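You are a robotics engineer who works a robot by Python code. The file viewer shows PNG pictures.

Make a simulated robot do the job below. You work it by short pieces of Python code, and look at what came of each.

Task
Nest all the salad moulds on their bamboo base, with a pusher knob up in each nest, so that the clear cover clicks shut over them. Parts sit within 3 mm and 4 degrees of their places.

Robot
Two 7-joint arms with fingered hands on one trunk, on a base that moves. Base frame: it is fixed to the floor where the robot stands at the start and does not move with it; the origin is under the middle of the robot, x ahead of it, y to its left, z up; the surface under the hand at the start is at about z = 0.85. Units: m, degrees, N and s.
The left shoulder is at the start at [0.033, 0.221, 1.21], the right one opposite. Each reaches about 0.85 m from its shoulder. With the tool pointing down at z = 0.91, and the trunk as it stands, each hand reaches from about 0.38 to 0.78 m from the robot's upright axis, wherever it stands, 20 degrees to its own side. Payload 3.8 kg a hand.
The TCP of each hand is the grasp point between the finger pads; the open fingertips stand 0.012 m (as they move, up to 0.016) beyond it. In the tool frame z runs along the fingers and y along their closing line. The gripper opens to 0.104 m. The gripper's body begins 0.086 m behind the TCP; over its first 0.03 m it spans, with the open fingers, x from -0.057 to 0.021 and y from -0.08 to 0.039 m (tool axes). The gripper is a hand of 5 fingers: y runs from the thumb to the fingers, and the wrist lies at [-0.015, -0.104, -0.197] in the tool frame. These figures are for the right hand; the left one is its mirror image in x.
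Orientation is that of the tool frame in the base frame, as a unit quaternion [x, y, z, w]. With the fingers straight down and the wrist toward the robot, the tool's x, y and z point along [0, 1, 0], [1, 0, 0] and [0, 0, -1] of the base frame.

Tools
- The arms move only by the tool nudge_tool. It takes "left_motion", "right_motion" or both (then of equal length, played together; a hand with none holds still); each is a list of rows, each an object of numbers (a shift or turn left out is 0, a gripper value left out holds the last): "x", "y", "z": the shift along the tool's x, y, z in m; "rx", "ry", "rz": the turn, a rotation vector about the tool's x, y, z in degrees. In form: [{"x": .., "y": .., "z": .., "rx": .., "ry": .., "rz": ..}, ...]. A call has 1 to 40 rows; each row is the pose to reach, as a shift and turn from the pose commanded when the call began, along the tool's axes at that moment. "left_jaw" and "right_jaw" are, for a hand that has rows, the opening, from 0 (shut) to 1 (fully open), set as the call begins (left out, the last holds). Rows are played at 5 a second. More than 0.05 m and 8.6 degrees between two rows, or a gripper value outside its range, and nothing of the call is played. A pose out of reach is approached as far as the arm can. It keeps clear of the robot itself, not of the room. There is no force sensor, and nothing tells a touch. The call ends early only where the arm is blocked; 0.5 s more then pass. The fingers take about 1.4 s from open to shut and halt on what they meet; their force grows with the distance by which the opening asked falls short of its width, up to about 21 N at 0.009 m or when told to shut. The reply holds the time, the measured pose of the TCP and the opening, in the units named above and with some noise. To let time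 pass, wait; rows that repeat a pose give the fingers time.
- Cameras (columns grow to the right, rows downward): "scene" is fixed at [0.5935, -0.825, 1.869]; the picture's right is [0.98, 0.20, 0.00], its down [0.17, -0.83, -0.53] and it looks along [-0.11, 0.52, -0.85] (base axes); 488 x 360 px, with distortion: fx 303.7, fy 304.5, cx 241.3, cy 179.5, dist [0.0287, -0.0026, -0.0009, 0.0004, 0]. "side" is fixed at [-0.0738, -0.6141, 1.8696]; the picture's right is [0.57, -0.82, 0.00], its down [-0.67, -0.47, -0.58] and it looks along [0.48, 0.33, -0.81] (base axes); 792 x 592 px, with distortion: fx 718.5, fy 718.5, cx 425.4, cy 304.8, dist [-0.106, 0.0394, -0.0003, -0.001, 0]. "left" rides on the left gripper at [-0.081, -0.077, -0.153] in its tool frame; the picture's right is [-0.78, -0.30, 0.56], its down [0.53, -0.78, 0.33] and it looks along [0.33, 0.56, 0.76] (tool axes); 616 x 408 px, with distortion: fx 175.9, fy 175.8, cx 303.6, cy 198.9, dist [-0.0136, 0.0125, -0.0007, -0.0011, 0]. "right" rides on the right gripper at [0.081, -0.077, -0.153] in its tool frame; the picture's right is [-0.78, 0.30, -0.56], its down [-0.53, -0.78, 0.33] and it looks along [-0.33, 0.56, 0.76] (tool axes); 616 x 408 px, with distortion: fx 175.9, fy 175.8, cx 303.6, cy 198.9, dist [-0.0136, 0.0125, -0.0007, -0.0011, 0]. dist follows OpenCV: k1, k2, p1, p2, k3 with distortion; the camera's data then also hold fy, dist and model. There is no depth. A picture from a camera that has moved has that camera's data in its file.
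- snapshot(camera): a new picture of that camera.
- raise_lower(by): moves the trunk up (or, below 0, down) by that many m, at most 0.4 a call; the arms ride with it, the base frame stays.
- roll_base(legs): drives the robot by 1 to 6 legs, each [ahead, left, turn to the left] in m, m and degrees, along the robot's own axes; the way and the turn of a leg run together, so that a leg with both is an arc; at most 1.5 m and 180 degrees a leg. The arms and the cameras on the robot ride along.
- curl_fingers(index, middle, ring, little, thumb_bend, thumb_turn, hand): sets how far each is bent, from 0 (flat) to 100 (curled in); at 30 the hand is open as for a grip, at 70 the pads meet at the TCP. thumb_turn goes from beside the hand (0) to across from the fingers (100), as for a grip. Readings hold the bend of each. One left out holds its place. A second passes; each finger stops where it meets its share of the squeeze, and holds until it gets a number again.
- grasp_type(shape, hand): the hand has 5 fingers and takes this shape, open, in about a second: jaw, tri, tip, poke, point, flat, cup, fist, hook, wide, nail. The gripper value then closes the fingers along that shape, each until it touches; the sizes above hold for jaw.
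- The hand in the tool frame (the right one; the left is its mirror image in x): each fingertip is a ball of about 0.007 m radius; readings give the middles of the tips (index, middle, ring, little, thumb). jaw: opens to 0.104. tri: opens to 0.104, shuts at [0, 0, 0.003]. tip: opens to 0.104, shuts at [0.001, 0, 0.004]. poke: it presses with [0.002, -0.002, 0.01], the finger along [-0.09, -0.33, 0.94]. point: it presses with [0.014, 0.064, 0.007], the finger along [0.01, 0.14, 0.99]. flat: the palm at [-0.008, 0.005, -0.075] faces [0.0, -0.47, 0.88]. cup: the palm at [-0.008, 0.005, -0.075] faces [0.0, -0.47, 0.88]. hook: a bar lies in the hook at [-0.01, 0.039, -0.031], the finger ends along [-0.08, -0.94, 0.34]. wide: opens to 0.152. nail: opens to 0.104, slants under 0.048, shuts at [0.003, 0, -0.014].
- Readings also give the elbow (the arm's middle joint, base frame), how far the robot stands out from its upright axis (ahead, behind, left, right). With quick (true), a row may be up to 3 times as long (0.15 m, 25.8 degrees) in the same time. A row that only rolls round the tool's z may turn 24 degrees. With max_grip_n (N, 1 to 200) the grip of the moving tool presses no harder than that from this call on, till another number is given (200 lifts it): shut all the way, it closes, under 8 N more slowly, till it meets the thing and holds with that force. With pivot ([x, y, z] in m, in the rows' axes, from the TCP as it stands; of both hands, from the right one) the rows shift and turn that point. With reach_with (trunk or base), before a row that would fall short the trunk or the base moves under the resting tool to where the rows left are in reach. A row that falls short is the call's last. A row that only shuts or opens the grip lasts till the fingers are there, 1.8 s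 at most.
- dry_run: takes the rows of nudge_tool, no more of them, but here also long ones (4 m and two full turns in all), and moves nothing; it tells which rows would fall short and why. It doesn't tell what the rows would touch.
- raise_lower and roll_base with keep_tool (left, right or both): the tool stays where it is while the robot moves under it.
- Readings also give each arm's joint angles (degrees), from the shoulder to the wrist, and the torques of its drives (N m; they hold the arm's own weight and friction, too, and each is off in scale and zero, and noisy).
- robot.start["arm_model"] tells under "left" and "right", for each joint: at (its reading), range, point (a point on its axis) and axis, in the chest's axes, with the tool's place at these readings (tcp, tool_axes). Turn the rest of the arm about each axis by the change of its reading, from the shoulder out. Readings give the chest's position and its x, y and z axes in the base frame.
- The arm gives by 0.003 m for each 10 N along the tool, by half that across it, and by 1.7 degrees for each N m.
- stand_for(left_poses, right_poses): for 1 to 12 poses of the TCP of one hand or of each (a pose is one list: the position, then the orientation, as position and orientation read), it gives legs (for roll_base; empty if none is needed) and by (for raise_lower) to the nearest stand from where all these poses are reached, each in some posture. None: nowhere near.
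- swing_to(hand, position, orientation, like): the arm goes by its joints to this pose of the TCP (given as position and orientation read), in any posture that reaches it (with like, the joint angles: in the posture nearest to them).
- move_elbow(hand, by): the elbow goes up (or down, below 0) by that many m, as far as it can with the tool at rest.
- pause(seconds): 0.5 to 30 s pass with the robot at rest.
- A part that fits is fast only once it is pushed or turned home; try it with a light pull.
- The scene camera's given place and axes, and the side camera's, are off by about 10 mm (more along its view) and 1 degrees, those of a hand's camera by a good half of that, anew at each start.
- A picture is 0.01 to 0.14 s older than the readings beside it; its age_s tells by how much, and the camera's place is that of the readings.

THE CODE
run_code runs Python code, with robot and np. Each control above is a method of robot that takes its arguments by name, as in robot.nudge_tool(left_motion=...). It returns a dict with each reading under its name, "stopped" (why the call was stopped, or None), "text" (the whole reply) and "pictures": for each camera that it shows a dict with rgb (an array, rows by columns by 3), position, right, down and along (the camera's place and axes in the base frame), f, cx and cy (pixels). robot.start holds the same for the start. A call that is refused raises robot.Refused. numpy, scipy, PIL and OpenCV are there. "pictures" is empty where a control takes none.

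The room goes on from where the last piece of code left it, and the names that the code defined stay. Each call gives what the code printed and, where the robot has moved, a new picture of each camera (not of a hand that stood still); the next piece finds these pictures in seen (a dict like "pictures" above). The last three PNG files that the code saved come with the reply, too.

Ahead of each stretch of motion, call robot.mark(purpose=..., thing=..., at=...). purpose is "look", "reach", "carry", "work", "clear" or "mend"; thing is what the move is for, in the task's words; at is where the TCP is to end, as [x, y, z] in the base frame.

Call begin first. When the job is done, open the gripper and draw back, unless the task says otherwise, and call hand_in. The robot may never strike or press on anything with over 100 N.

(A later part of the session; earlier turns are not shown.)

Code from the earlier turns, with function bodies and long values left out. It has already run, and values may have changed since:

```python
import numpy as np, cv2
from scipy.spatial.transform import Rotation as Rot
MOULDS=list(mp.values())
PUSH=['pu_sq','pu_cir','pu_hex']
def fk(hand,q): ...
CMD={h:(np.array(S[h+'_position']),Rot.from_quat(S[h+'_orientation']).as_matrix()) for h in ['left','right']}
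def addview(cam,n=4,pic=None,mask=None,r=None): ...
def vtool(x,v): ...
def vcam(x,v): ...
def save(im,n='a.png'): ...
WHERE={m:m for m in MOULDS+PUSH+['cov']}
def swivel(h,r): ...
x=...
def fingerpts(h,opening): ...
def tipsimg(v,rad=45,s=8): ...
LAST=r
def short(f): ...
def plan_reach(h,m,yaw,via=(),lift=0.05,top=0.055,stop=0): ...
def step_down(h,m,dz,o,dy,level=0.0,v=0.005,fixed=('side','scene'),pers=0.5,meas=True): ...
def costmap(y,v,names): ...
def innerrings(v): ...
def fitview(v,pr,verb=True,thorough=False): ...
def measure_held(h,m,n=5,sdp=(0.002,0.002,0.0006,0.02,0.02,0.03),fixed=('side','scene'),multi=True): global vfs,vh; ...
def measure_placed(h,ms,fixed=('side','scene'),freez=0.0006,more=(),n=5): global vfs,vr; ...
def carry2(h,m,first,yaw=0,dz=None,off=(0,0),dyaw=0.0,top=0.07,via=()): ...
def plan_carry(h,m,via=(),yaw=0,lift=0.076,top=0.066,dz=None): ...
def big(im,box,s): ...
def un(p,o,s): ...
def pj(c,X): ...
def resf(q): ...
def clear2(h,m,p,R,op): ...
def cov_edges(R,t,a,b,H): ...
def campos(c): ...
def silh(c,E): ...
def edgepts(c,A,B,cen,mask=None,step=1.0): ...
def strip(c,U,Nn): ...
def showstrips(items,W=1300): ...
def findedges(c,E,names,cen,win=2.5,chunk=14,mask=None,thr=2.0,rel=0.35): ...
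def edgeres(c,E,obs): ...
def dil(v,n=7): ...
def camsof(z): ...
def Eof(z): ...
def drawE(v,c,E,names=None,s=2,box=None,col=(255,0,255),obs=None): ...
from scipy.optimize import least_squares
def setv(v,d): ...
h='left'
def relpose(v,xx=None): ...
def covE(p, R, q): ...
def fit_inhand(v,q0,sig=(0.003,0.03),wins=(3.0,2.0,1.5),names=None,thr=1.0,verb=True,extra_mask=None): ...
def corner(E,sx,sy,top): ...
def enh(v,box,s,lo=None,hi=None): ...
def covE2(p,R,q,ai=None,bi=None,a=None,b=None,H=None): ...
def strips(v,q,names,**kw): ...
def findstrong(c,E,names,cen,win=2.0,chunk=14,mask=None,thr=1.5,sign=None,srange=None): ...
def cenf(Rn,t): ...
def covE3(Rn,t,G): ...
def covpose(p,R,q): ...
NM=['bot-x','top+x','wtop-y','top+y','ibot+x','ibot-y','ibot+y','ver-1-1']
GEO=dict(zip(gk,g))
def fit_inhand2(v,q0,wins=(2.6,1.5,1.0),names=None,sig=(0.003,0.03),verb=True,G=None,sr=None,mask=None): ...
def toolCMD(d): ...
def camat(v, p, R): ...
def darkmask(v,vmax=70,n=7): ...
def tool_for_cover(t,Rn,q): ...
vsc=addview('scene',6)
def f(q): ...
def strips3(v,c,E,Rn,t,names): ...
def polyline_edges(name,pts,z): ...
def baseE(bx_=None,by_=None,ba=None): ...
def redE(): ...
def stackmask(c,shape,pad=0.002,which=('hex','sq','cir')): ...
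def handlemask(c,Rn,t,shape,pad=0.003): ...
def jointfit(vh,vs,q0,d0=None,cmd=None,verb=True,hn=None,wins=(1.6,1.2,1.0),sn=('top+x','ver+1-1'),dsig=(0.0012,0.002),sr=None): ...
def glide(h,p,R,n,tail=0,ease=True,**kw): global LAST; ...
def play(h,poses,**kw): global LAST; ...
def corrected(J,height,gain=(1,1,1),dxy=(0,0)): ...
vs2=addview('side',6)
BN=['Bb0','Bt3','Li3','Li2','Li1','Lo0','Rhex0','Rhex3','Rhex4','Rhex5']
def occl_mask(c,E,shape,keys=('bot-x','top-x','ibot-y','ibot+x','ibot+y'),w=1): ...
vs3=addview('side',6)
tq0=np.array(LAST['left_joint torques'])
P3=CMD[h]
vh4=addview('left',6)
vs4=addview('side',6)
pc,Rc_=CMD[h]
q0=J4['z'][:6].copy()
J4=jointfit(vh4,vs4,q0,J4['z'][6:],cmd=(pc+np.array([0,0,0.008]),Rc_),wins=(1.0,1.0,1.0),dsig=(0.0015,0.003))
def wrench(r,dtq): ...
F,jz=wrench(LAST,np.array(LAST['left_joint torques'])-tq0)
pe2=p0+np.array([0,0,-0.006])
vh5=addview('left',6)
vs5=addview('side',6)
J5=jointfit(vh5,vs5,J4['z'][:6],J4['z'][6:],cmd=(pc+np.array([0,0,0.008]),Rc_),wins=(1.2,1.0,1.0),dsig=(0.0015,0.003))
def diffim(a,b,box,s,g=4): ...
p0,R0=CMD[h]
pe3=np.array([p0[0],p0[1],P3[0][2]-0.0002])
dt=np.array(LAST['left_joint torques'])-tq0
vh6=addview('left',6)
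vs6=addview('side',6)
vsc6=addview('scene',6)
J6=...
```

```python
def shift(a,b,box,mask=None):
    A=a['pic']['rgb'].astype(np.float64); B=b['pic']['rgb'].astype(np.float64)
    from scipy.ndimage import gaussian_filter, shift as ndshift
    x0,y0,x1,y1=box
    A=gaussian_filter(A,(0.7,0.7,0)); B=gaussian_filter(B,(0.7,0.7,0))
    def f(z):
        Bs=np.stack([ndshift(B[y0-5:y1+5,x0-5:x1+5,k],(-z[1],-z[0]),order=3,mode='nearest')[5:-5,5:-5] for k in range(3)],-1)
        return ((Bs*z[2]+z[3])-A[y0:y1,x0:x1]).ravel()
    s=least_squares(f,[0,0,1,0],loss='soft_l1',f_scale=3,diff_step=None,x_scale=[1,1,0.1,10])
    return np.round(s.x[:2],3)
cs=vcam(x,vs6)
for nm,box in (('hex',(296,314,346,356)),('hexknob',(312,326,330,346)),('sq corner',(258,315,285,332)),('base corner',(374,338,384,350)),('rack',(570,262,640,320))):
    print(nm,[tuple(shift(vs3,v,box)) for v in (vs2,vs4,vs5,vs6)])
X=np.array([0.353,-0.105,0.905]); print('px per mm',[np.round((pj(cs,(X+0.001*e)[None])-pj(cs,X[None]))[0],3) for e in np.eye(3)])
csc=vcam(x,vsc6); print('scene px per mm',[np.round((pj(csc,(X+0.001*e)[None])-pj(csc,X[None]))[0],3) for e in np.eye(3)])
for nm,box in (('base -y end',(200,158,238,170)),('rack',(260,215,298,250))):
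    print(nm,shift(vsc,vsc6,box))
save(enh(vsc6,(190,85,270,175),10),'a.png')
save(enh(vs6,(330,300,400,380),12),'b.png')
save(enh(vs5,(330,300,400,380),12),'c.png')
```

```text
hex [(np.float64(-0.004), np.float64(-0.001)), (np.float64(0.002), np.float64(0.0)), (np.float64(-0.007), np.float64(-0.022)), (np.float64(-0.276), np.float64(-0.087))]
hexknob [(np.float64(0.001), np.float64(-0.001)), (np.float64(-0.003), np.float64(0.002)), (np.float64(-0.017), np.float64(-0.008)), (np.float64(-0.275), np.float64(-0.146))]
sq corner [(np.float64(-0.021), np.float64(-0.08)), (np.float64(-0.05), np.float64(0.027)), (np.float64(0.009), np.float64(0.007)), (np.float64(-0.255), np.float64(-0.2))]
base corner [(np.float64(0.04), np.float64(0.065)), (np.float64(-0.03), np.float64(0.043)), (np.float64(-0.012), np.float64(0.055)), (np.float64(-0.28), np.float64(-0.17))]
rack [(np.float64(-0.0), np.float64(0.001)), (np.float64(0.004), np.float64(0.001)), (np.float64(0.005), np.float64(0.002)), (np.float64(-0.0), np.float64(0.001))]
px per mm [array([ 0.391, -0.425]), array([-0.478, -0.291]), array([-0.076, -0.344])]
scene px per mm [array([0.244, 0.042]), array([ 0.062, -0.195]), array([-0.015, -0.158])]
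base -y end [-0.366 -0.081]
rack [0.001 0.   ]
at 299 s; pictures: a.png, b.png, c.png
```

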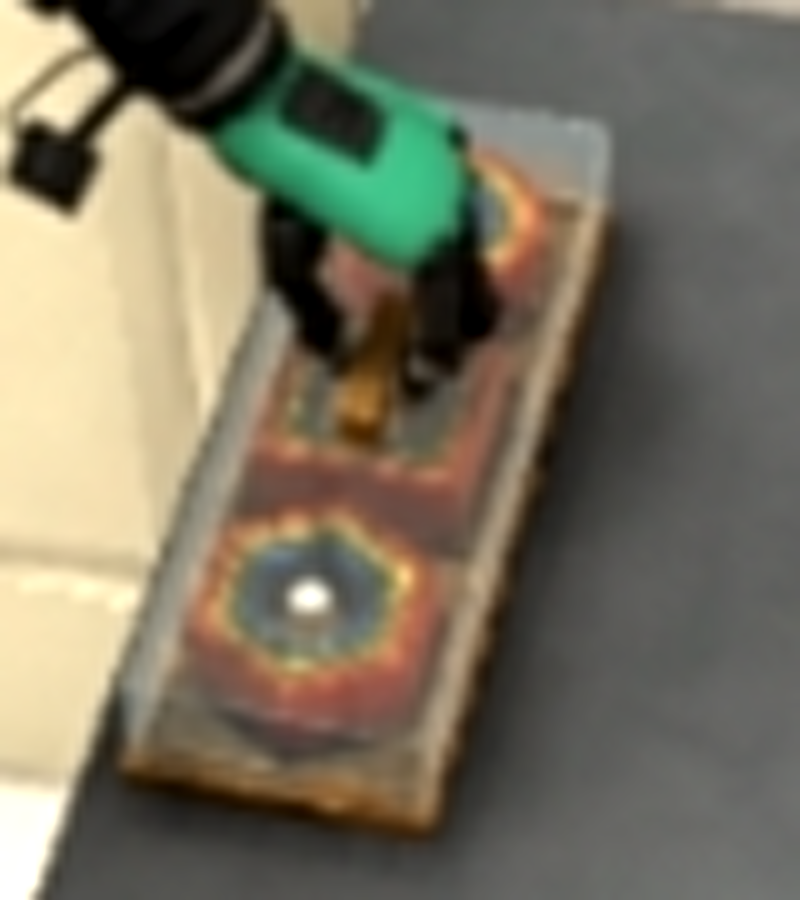

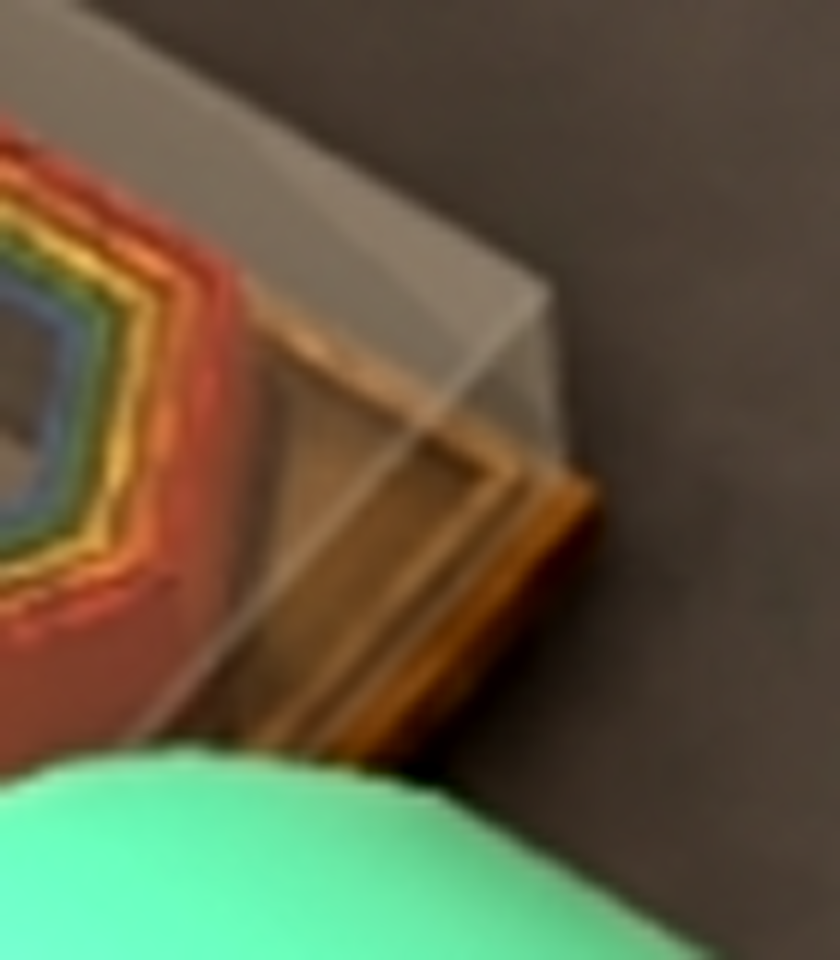

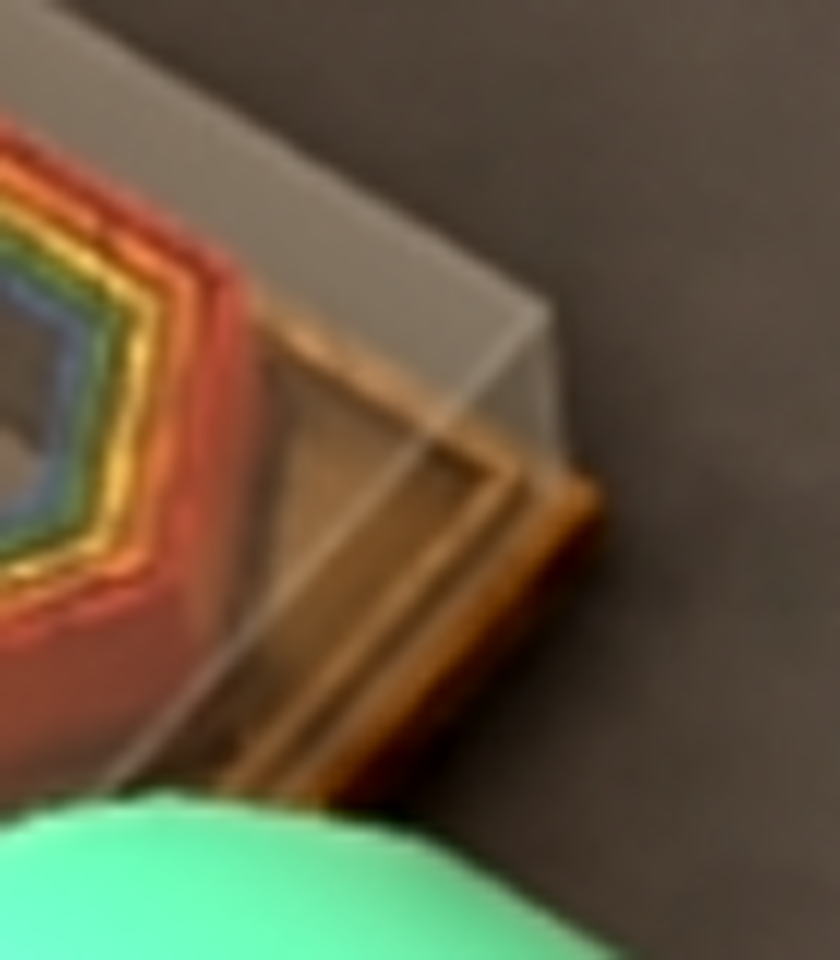

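```python
p0,R0=CMD[h]
robot.mark(purpose='mend',thing='clear cover',at=[float(p0[0]),float(p0[1]),float(p0[2]+0.019)])
r=glide(h,p0+np.array([0,0,0.003]),R0,3,tail=0)
dt=np.array(LAST['left_joint torques'])-tq0
print(np.round(dt,2),np.round(wrench(LAST,dt)[0],1))
vh7=addview('left',6); vh7['vmax']=110; vs7=addview('side',6)
for nm,box in (('hex',(296,314,346,356)),('hexknob',(312,326,330,346)),('sq corner',(258,315,285,332)),('base corner',(374,338,384,350)),('handle',(274,296,292,310))):
    print(nm,shift(vs6,vs7,box))
x['base.y']+=0.00055; tb=np.array([x['base.x'],x['base.y'],0.8665])
for m in MOULDS+PUSH: x[WHERE[m]+'.y']+=0.00055
J7=jointfit(vh7,vs7,J6['z'][:6],np.r_[0.001,0.0005,-0.0006,J6['z'][9:]],wins=(1.3,1.0,1.0),dsig=(0.001,0.002),verb=False)
save(diffim(vs6,vs7,(200,230,400,390),6),'b.png')
```

```text
t=300.1 left stopped=None p=[ 0.3558 -0.0047  0.9345] yaw=-1.62 tilt=[ 0.56 -0.74] err_mm=[ 3.1 -0.6  0.1] err_deg=[ 0.15  0.38 -0.37] w=0.0103 q=[-17, 64, -26, 132, 8, -56, 61] elbow=[0.0254, 0.2389, 1.2175]
[ 0.18  0.43  0.03  0.34 -0.04 -0.05  0.06] [-1.4  0.8  2. ]
hex [0.    0.002]
hexknob [-0.001 -0.002]
sq corner [-0.015  0.003]
base corner [-0.028  0.084]
handle [-0.901 -0.933]
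q [ 1.11 -0.59 61.19] [ 1.3  -1.01 -0.62] tool-CMD [ 0.26  0.4  -0.68] [ 0.2  -0.04 -0.22]
cover vs seat mm [-0.13 -0.25  6.01] deg [-0.38  0.16 -0.04]  sd [0.16 0.28 0.54] [0.26 0.28 0.08]
at 300 s; pictures: scene, side, b.png
```

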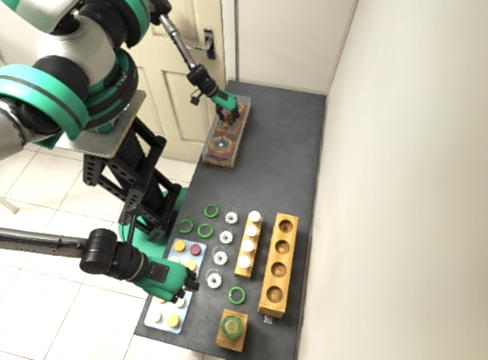

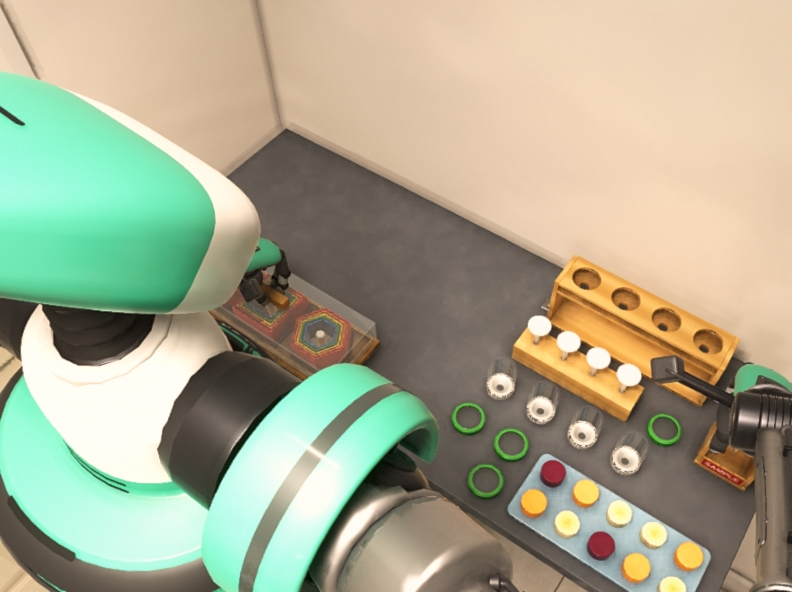

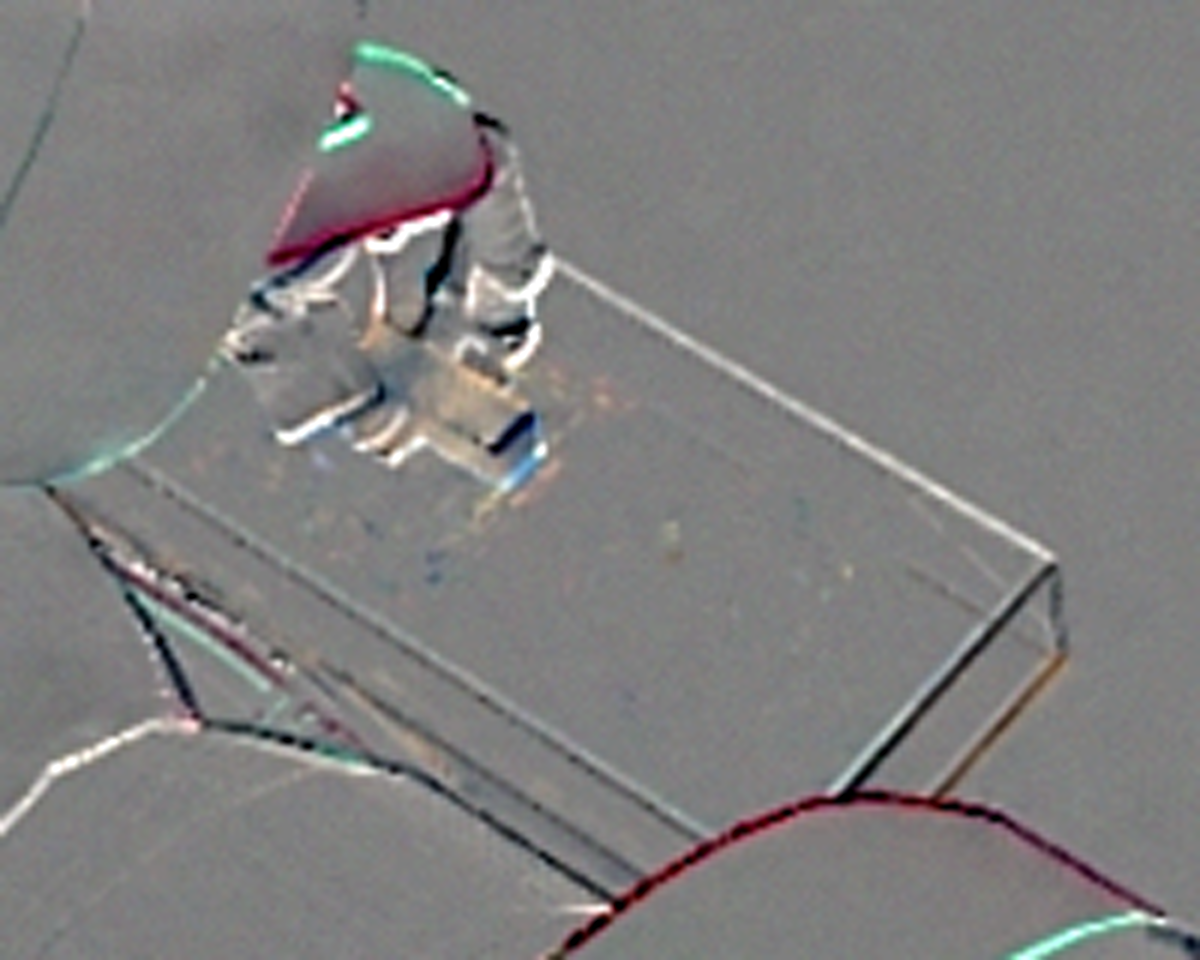

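```python
p0,R0=CMD[h]
up=np.array([0,0,0.016]); end=np.array([0.0001,0.0001,0.004])
ss=lambda u:u*u*(3-2*u)
poses=[(p0+up*ss((i+1)/5),R0) for i in range(5)]+[(p0+up+(end-up)*ss((i+1)/5),R0) for i in range(5)]
r=play(h,poses)
vh8=addview('left',6); vh8['vmax']=110; vs8=addview('side',6)
q0=J6['z'][:6].copy()
J8=jointfit(vh8,vs8,q0,np.r_[0.0005,0.0003,-0.0008,J6['z'][9:]],wins=(1.2,1.0,1.0),dsig=(0.001,0.002))
save(drawE(vh8,J8['c'],J8['E'],NM+BN,s=3,box=(200,70,616,360),obs=J8['obs']),'a.png')
Rn,t=J8['Rn'],J8['t']
save(strips3(vh8,J8['c'],J8['E'],Rn,t,['bot-x','top+x','wtop-y','top+y','ibot+x','ibot-y','ibot+y','ver-1-1','ver-1+1']),'b.png')
```

```text
t=302.4 left stopped=None p=[ 0.3539 -0.0052  0.9385] yaw=-1.62 tilt=[ 0.56 -0.74] err_mm=[ 1.1 -1.2  0.1] err_deg=[ 0.15  0.38 -0.37] w=0.0103 q=[-17, 65, -25, 133, 9, -57, 61] elbow=[0.0251, 0.2429, 1.2214]
  h bot-x [-0.54 -0.15 -0.01  0.16  0.4   0.5   0.73 -0.15  0.26 -0.8  -0.49 -0.19  0.11  0.44]
  h top+x [-0.37 -0.36 -0.32 -0.31 -0.29 -0.32 -0.37 -0.39 -0.33]
  h wtop-y [ 0.03 -0.14 -0.43 -0.74 -0.99  0.71  0.32 -0.09 -0.54 -0.93]
  h top+y [-0.02  0.13  0.29  0.41]
  h ibot+x [-0.1  -0.12]
  h ibot-y [0.63 0.54 0.61 0.58 0.37 0.19 0.07 0.3 ]
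  h ibot+y [-0.02  0.25]
  h ver-1-1 [-0.19 -0.29  0.29]
  s top+x [ 0.51  0.44  0.35  0.27  0.21  0.12  0.04 -0.07 -0.17]
  s ver+1-1 []
  b Bb0 [ 0.81  0.99 -0.04 -0.05  0.12 -0.3  -0.11 -0.16 -0.17 -0.13 -0.12 -0.1  -0.23 -0.19 -0.17 -0.18 -0.19 -0.13 -0.08 -0.19 -0.05 -0.14 -0.11 -0.09 -0.06 -0.05
  0.1   0.17  0.16  0.17  0.16  0.21  0.15]
  b Bt3 []
  b Li3 [-0.17 -0.46 -0.06 -0.02 -0.03  0.08 -0.03 -0.22 -0.1 ]
  b Li2 [-0.19 -0.09  0.06]
  b Li1 [0.19]
  b Lo0 []
  b Rhex0 [-0.01  0.52 -0.01]
  b Rhex3 [-0.15  0.14  0.13  0.09  0.67]
  b Rhex4 [0.17 0.22 0.26 0.14]
  b Rhex5 []
q [-0.38 -0.26 61.95] [ 1.31  1.12 -0.77] tool-CMD [-0.08 -0.39 -0.46] [ 0.18 -0.04 -0.24]
cover vs seat mm [-0.03 -2.45  9.47] deg [1.74 0.15 0.11]  sd [0.21 0.37 0.41] [0.25 0.3  0.11]
at 302 s; pictures: scene, left, side, a.png, b.png
```

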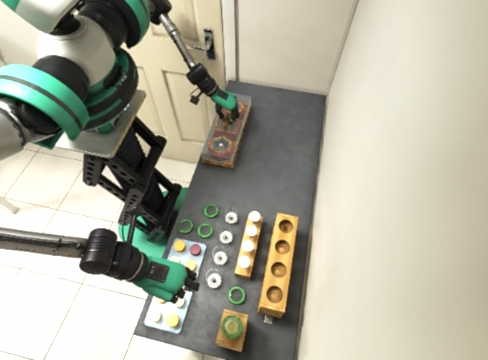

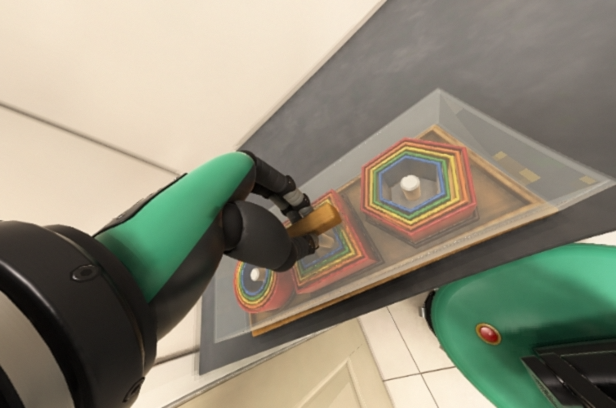

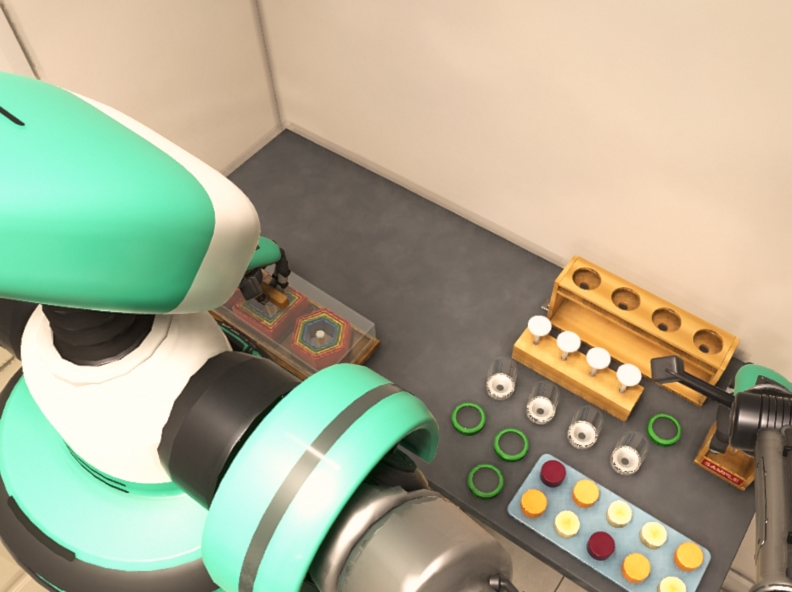

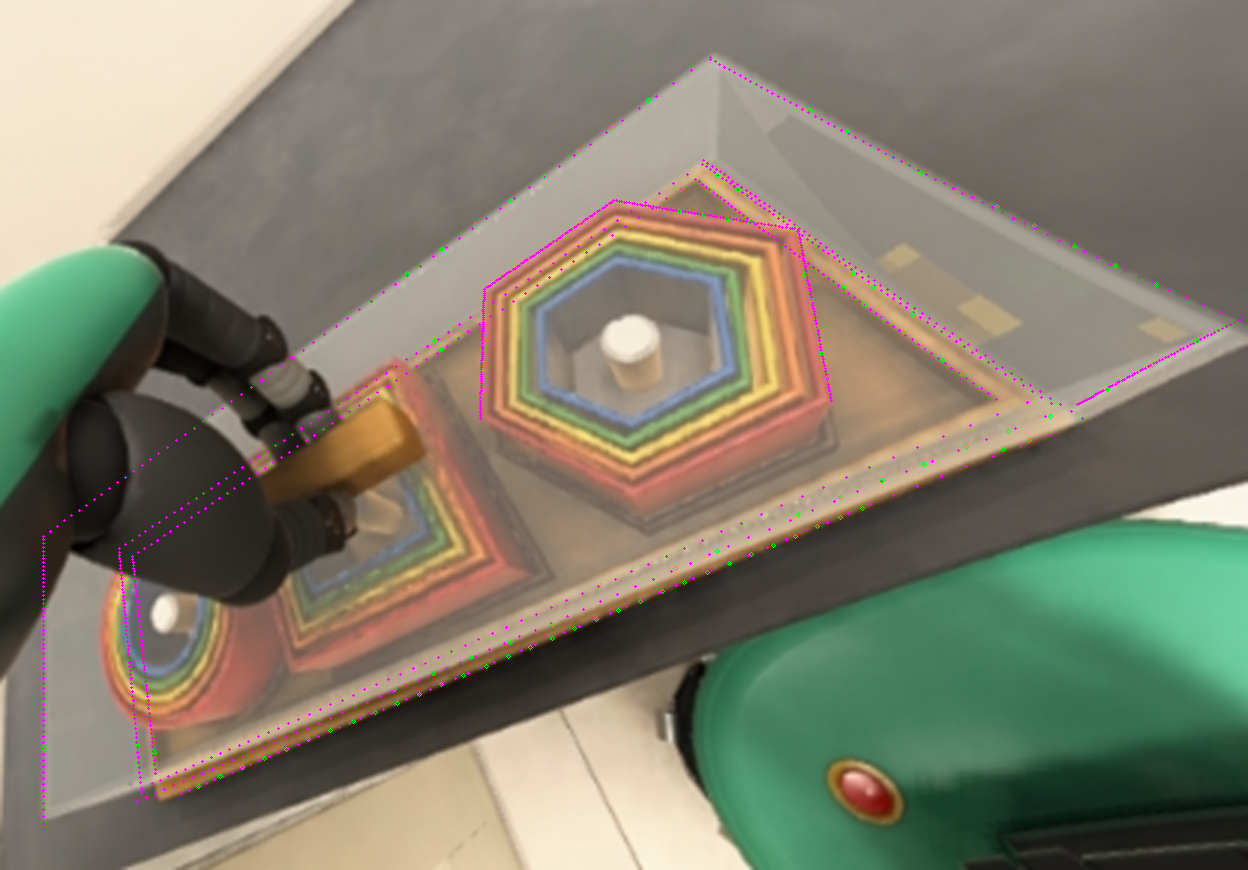

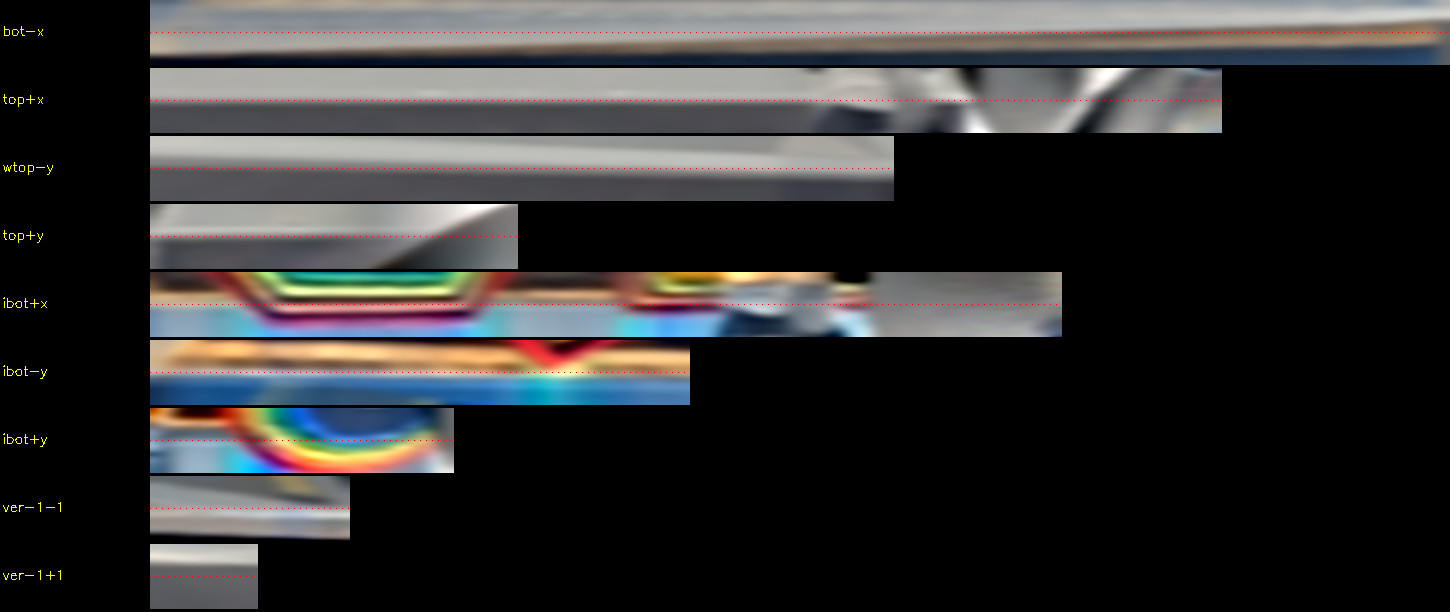

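```python
from scipy.ndimage import map_coordinates, gaussian_filter
def coarse(v,q0):
    p,R=vtool(x,v); c=vcam(x,v); g=gaussian_filter(v['pic']['rgb'].astype(np.float32).mean(2),0.7)
    rng={'bot-x':(0.0,0.6),'top+x':(0,0.36),'wtop-y':(0.15,0.9),'top+y':(0.05,0.5),'ver-1-1':(0.05,0.7),'ver-1+1':(0.1,0.9)}
    Rn,t=covpose(p,R,q0); E=covE3(Rn,t,GEO); N={}
    for k,(a,b) in rng.items():
        s,U,Nn=edgepts(c,E[k][0],E[k][1],t+Rn[:,2]*0.023); ss_=np.linspace(a,b,16)
        N[k]=(ss_,np.c_[np.interp(ss_,s,Nn[:,0]),np.interp(ss_,s,Nn[:,1])])
    def score(q):
        E=covE3(*covpose(p,R,q),GEO); tot=0
        for k,(ss_,Nn) in N.items():
            U=pj(c,E[k][0][None]+ss_[:,None]*(E[k][1]-E[k][0])[None])
            a=map_coordinates(g,(U-1.2*Nn)[:,::-1].T,order=1,mode='nearest'); b=map_coordinates(g,(U+1.2*Nn)[:,::-1].T,order=1,mode='nearest')
            tot+=np.mean(np.clip(a-b,-10,45))
        return tot
    best=[]
    for yaw in np.arange(-1.6,3.1,0.2):
        for pit in np.arange(-1.2,0.9,0.4):
            for dz in (-0.001,0,0.001):
                q=q0.copy(); q[5]=np.radians(yaw); dp=np.radians(pit)-q0[4]; q[4]+=dp; q[0]+=dp*0.06; q[2]+=dz
                best.append((score(q),q))
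    best.sort(key=lambda a:-a[0])
    from scipy.optimize import minimize
    out=[]
    for sc,q in best[:3]:
        sv=np.r_[[0.001]*3,[0.005]*3]
        m=minimize(lambda z:-score(q+z*sv)+0.5*np.sum(z**2),np.zeros(6),method='Powell',options=dict(xtol=0.02,ftol=1e-4))
        out.append((-m.fun,q+m.x*sv))
    out.sort(key=lambda a:-a[0])
    for sc,q in out: print(round(sc,1),np.round(q[:3]*1000,2),np.round(np.degrees(q[3:]),2))
    return out[0][1]
qc=coarse(vh8,J6['z'][:6])
J8=jointfit(vh8,vs8,qc,J8['z'][6:],wins=(1.2,1.0,1.0),dsig=(0.001,0.002))
save(drawE(vh8,J8['c'],J8['E'],NM+BN,s=3,box=(200,70,616,360),obs=J8['obs']),'a.png')
save(strips3(vh8,J8['c'],J8['E'],J8['Rn'],J8['t'],['bot-x','top+x','wtop-y','top+y','ibot+x','ibot-y','ibot+y','ver-1-1','ver-1+1']),'b.png')
```

```text
228.5 [ 1.24 -0.35 60.75] [1.25 0.02 0.38]
228.3 [ 1.33 -0.42 60.65] [ 1.27 -0.02  0.4 ]
227.8 [ 1.5  -0.53 60.65] [ 1.32 -0.16  0.43]
  h bot-x [-0.03 -0.06 -0.04 -0.01 -0.01 -0.02 -0.06 -0.01 -0.01 -0.05 -0.07  0.02  0.1   0.14  0.1   0.05 -0.02 -0.04]
  h top+x [-0.03  0.    0.05  0.07  0.07  0.09  0.04  0.03  0.11]
  h wtop-y [-0.07 -0.01  0.01  0.   -0.06 -0.08 -0.06 -0.1  -0.14 -0.21 -0.23]
  h top+y [ 0.06 -0.01  0.03 -0.02]
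  h ibot+x [ 0.1 -0.  -0. ]
  h ibot-y [-0.13  0.05  0.14  0.41  0.6   0.58]
  h ibot+y [0.22]
  h ver-1-1 [0.15 0.1  0.03]
  s top+x [-0.06 -0.02 -0.    0.01  0.04  0.03  0.05  0.01  0.03]
  s ver+1-1 [0.61]
  b Bb0 [ 0.16  0.15  0.    0.02  0.01 -0.02 -0.05 -0.02  0.01 -0.12 -0.01 -0.12 -0.11 -0.12 -0.1  -0.13  0.    0.05  0.02  0.01 -0.03  0.   -0.08]
  b Bt3 []
  b Li3 [-0.02 -0.45 -0.06 -0.04 -0.07  0.   -0.11 -0.32 -0.24]
  b Li2 [-0.28 -0.2 ]
  b Li1 [0.18]
  b Lo0 [-0.41 -0.16 -0.15 -0.2  -0.05 -0.07  0.24  0.05]
  b Rhex0 [-0.11  0.46 -0.06]
  b Rhex3 [-0.01  0.31  0.33  0.31  0.91]
  b Rhex4 [0.08 0.17 0.01]
  b Rhex5 []
q [ 1.85 -0.45 60.81] [ 1.25 -0.21  0.5 ] tool-CMD [-0.02 -0.47 -0.46] [ 0.23 -0.05 -0.11]
cover vs seat mm [-0.15 -0.26 10.63] deg [ 0.46  0.1  -1.04]  sd [0.16 0.27 0.4 ] [0.21 0.26 0.08]
at 302 s; pictures: a.png, b.png
```

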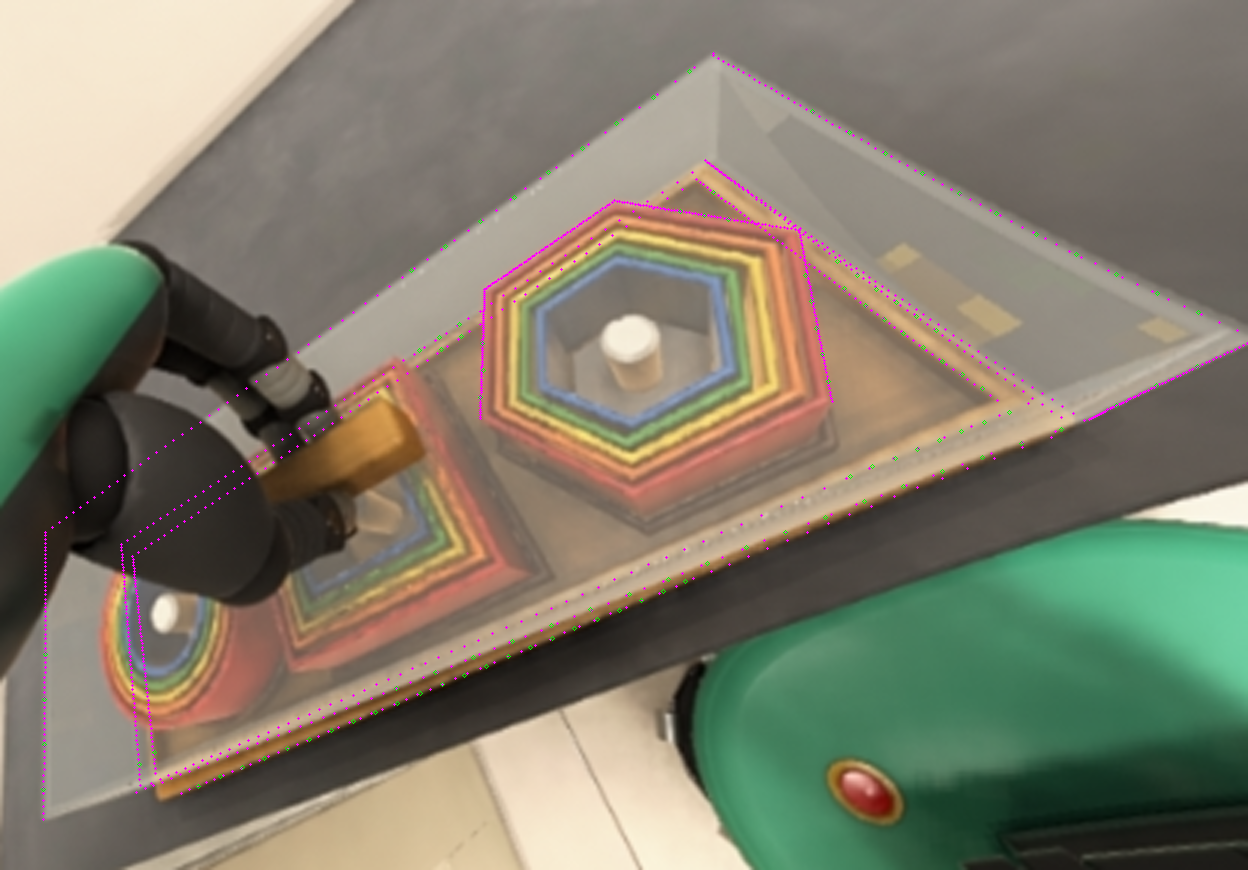

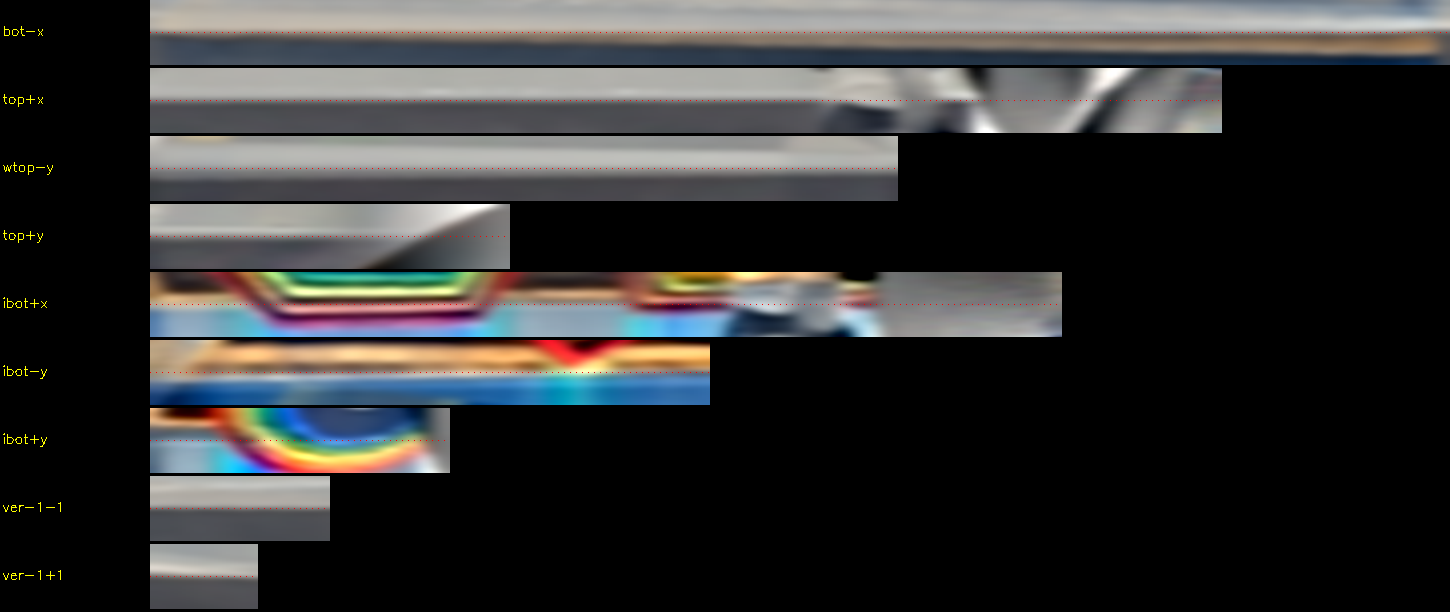

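```python
robot.mark(purpose='carry',thing='clear cover',at=[0.3528,-0.004,0.928])
pn,Rn_=corrected(J8,0.0088,gain=(0.45,0,0.9),dxy=(0.0,0.0))
print(pn-CMD[h][0],np.degrees(Rot.from_matrix(Rn_@CMD[h][1].T).as_rotvec()))
r=glide(h,pn,Rn_,3,tail=0)
vh9=addview('left',6); vh9['vmax']=110; vs9=addview('side',6)
qc=coarse(vh9,J8['z'][:6])
J9=jointfit(vh9,vs9,qc,J8['z'][6:],wins=(1.2,1.0,1.0),dsig=(0.001,0.002))
save(drawE(vh9,J9['c'],J9['E'],NM+BN,s=3,box=(200,70,616,360),obs=J9['obs']),'a.png')
```

```text
[ 0.0002  0.0005 -0.0018] [-0.2076  0.0029  0.9343]
t=303.3 left stopped=None p=[ 0.3544 -0.005   0.9366] yaw=-0.33 tilt=[ 0.16 -0.81] err_mm=[ 1.4 -1.4  0.1] err_deg=[-0.07  0.3  -0.01] w=0.0103 q=[-17, 64, -25, 132, 8, -57, 62] elbow=[0.0236, 0.2374, 1.2167]
228.5 [ 1.46 -0.62 60.54] [ 1.34 -0.19  0.53]
228.4 [ 1.34 -0.54 60.54] [ 1.26 -0.07  0.52]
228.2 [ 1.44 -0.57 60.53] [ 1.3  -0.16  0.54]
  h bot-x [-0.02  0.05  0.08  0.07  0.08  0.06  0.09  0.06  0.06  0.05  0.05  0.01  0.02 -0.01 -0.02 -0.03 -0.05 -0.06]
  h top+x [0.17 0.15 0.19 0.17 0.2  0.19 0.16 0.17 0.26]
  h wtop-y [ 0.06  0.07 -0.    0.08  0.09  0.12  0.07  0.07  0.09  0.   -0.05]
  h top+y [-0.04 -0.08 -0.05 -0.02]
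  h ibot+x [0.13 0.2  0.13]
  h ibot-y [-0.21 -0.14 -0.16 -0.18 -0.17 -0.12 -0.05 -0.1  -0.04]
  h ibot+y [-0.37]
  h ver-1-1 [-0.14 -0.1  -0.09]
  s top+x [-0.15 -0.09 -0.12 -0.06 -0.04 -0.04  0.03 -0.01 -0.02]
  s ver+1-1 [0.51]
  b Bb0 [ 0.12  0.12  0.13  0.18  0.19  0.03  0.04  0.2  -0.06 -0.09 -0.22 -0.16 -0.03 -0.13 -0.   -0.1  -0.1  -0.17 -0.06 -0.18 -0.25 -0.05 -0.19 -0.16 -0.15 -0.19
 -0.01 -0.08 -0.15 -0.    0.03 -0.02  0.08  0.03  0.16  0.17  0.16  0.22  0.27]
  b Bt3 []
  b Li3 [-0.11 -0.49 -0.26 -0.12 -0.   -0.04 -0.06 -0.03 -0.03 -0.14]
  b Li2 [-0.27 -0.24 -0.06]
  b Li1 [-0.05]
  b Lo0 []
  b Rhex0 [-0.14  0.09 -0.07]
  b Rhex3 [0.06 0.1  0.14 0.04 0.4 ]
  b Rhex4 [0.16 0.16 0.2  0.1 ]
  b Rhex5 []
q [ 1.69 -0.42 60.7 ] [ 1.07 -0.22  0.58] tool-CMD [ 0.09 -0.1  -0.71] [ 0.07 -0.03  0.01]
cover vs seat mm [0.11 0.04 8.65] deg [ 0.08 -0.06 -0.08]  sd [0.16 0.26 0.36] [0.18 0.25 0.08]
at 303 s; pictures: scene, side, a.png
```

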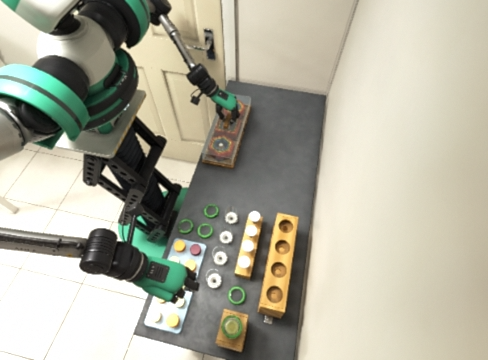

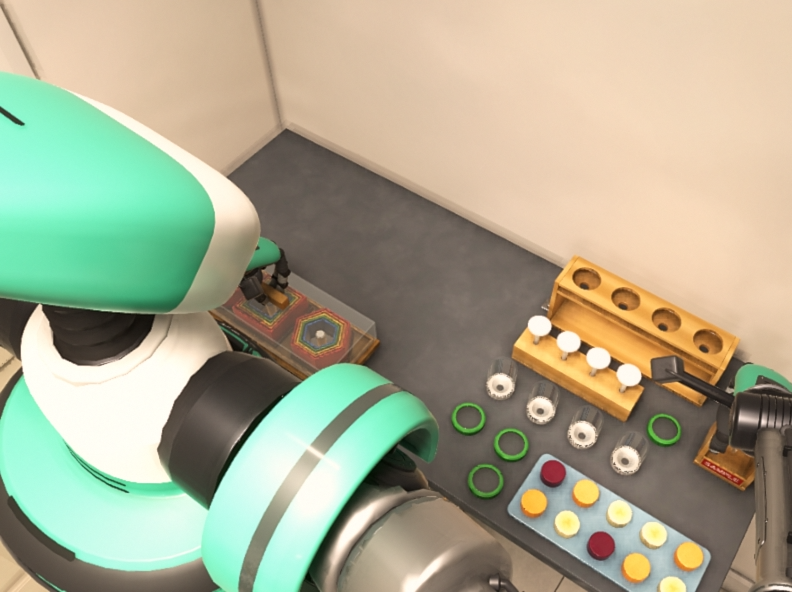

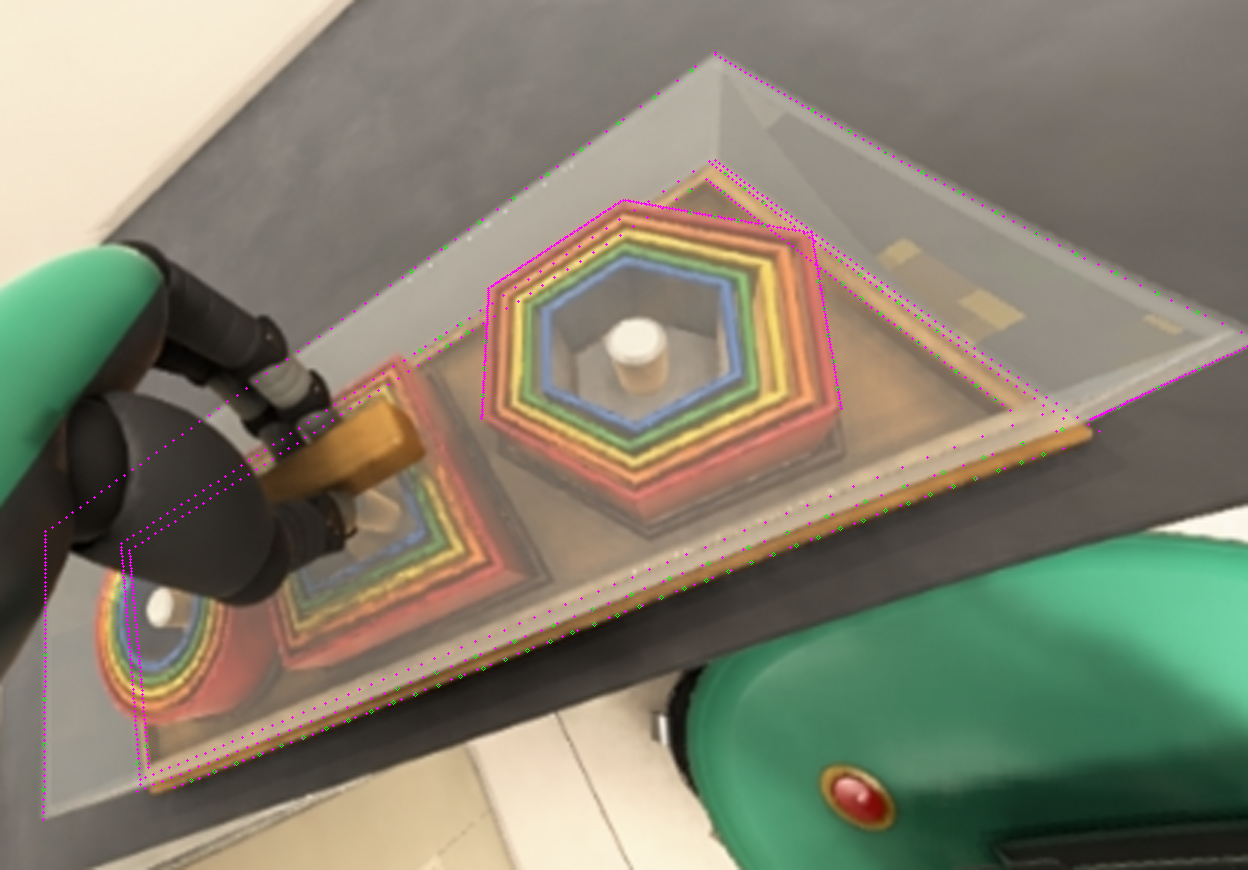

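```python
P9=CMD[h]; p0,R0=CMD[h]
pe=p0+np.array([0,0,-0.0090])
r=play(h,[(p0+s*(pe-p0),R0) for s in (0.2,0.55,0.85,1.0)])
dt=np.array(LAST['left_joint torques'])-tq0
print(np.round(dt,2),np.round(wrench(LAST,dt)[0],1))
vh10=addview('left',6); vh10['vmax']=110; vs10=addview('side',6); vsc10=addview('scene',6)
qc=coarse(vh10,J9['z'][:6])
J10=jointfit(vh10,vs10,qc,J9['z'][6:]+np.r_[0,0,0.0007,0,0,0],wins=(1.2,1.0,1.0),dsig=(0.001,0.002))
save(drawE(vh10,J10['c'],J10['E'],NM+BN,s=3,box=(200,70,616,360),obs=J10['obs']),'a.png')
save(diffim(vs5,vs10,(200,230,400,390),6),'b.png')
for nm,box in (('hex',(296,314,346,356)),('base corner',(374,338,384,350)),('handle',(276,298,292,312))):
    print(nm,shift(vs5,vs10,box),shift(vs9,vs10,box))
```

```text
t=304.2 left stopped=None p=[ 0.355  -0.0042  0.9282] yaw=-0.33 tilt=[ 0.24 -0.73] err_mm=[ 2.  -0.6  0.7] err_deg=[ 0.02  0.38 -0.01] w=0.0104 q=[-17, 63, -26, 131, 7, -56, 61] elbow=[0.0229, 0.2348, 1.2113]
[ 0.11  0.01 -0.23 -1.04 -0.06 -0.07 -0.02] [ 2.3 -0.  -3.3]
221.8 [ 1.28 -0.3  60.39] [ 1.08 -0.05  0.5 ]
221.6 [ 1.4  -0.35 60.42] [ 1.13 -0.12  0.5 ]
221.6 [ 1.38 -0.31 60.42] [ 1.13 -0.13  0.52]
  h bot-x [ 0.03  0.04  0.07  0.08  0.09  0.08  0.05  0.07  0.09  0.08  0.09  0.1   0.09  0.02  0.03  0.03 -0.01 -0.04]
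  h top+x [-0.22 -0.22 -0.14 -0.11 -0.09 -0.07 -0.07 -0.04  0.03]
  h wtop-y [ 0.07 -0.01  0.02 -0.02 -0.13 -0.12 -0.16 -0.25 -0.29 -0.42 -0.55]
  h top+y [0.33 0.29 0.2  0.3 ]
  h ibot+x [0.93 0.93 0.78]
  h ibot-y [1.04 0.95 0.69 0.67 0.77]
  h ibot+y [-0.78]
  h ver-1-1 [-0.12 -0.23 -0.38]
  s top+x [-0.19 -0.11 -0.11 -0.03 -0.05  0.03  0.05  0.07  0.11]
  s ver+1-1 [0.66]
  b Bb0 [ 0.22  0.04  0.14  0.25  0.35  0.17 -0.08  0.17 -0.07  0.05 -0.08  0.12  0.17 -0.06 -0.03  0.05 -0.12 -0.15 -0.26 -0.19 -0.15 -0.22 -0.27 -0.17 -0.17 -0.07
 -0.11 -0.16 -0.16 -0.11 -0.16  0.02  0.06 -0.05  0.08  0.11  0.05  0.1   0.08  0.32]
  b Bt3 [-0.29 -0.21 -0.18 -0.18 -0.24 -0.15 -0.07 -0.03 -0.05 -0.08 -0.01  0.07  0.02  0.07  0.16  0.34]
  b Li3 []
  b Li2 []
  b Li1 []
  b Lo0 []
  b Rhex0 [ 0.06 -0.34]
  b Rhex3 [-0.17  0.05  0.08 -0.11  0.7 ]
  b Rhex4 [ 0.62 -0.02 -0.08 -0.32  0.54]
  b Rhex5 [0.31]
q [ 1.78 -0.44 60.61] [ 1.26 -0.08  0.48] tool-CMD [0.74 0.17 0.84] [ 0.02  0.02 -0.03]
cover vs seat mm [0.69 0.36 1.29] deg [ 0.18  0.17 -0.01]  sd [0.16 0.28 0.47] [0.2  0.31 0.08]
hex [-0.256 -0.084] [0.022 0.001]
base corner [-0.284 -0.107] [0.025 0.036]
handle [-0.503 -0.849] [0.824 2.192]
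at 304 s; pictures: scene, left, side, a.png, b.png
```

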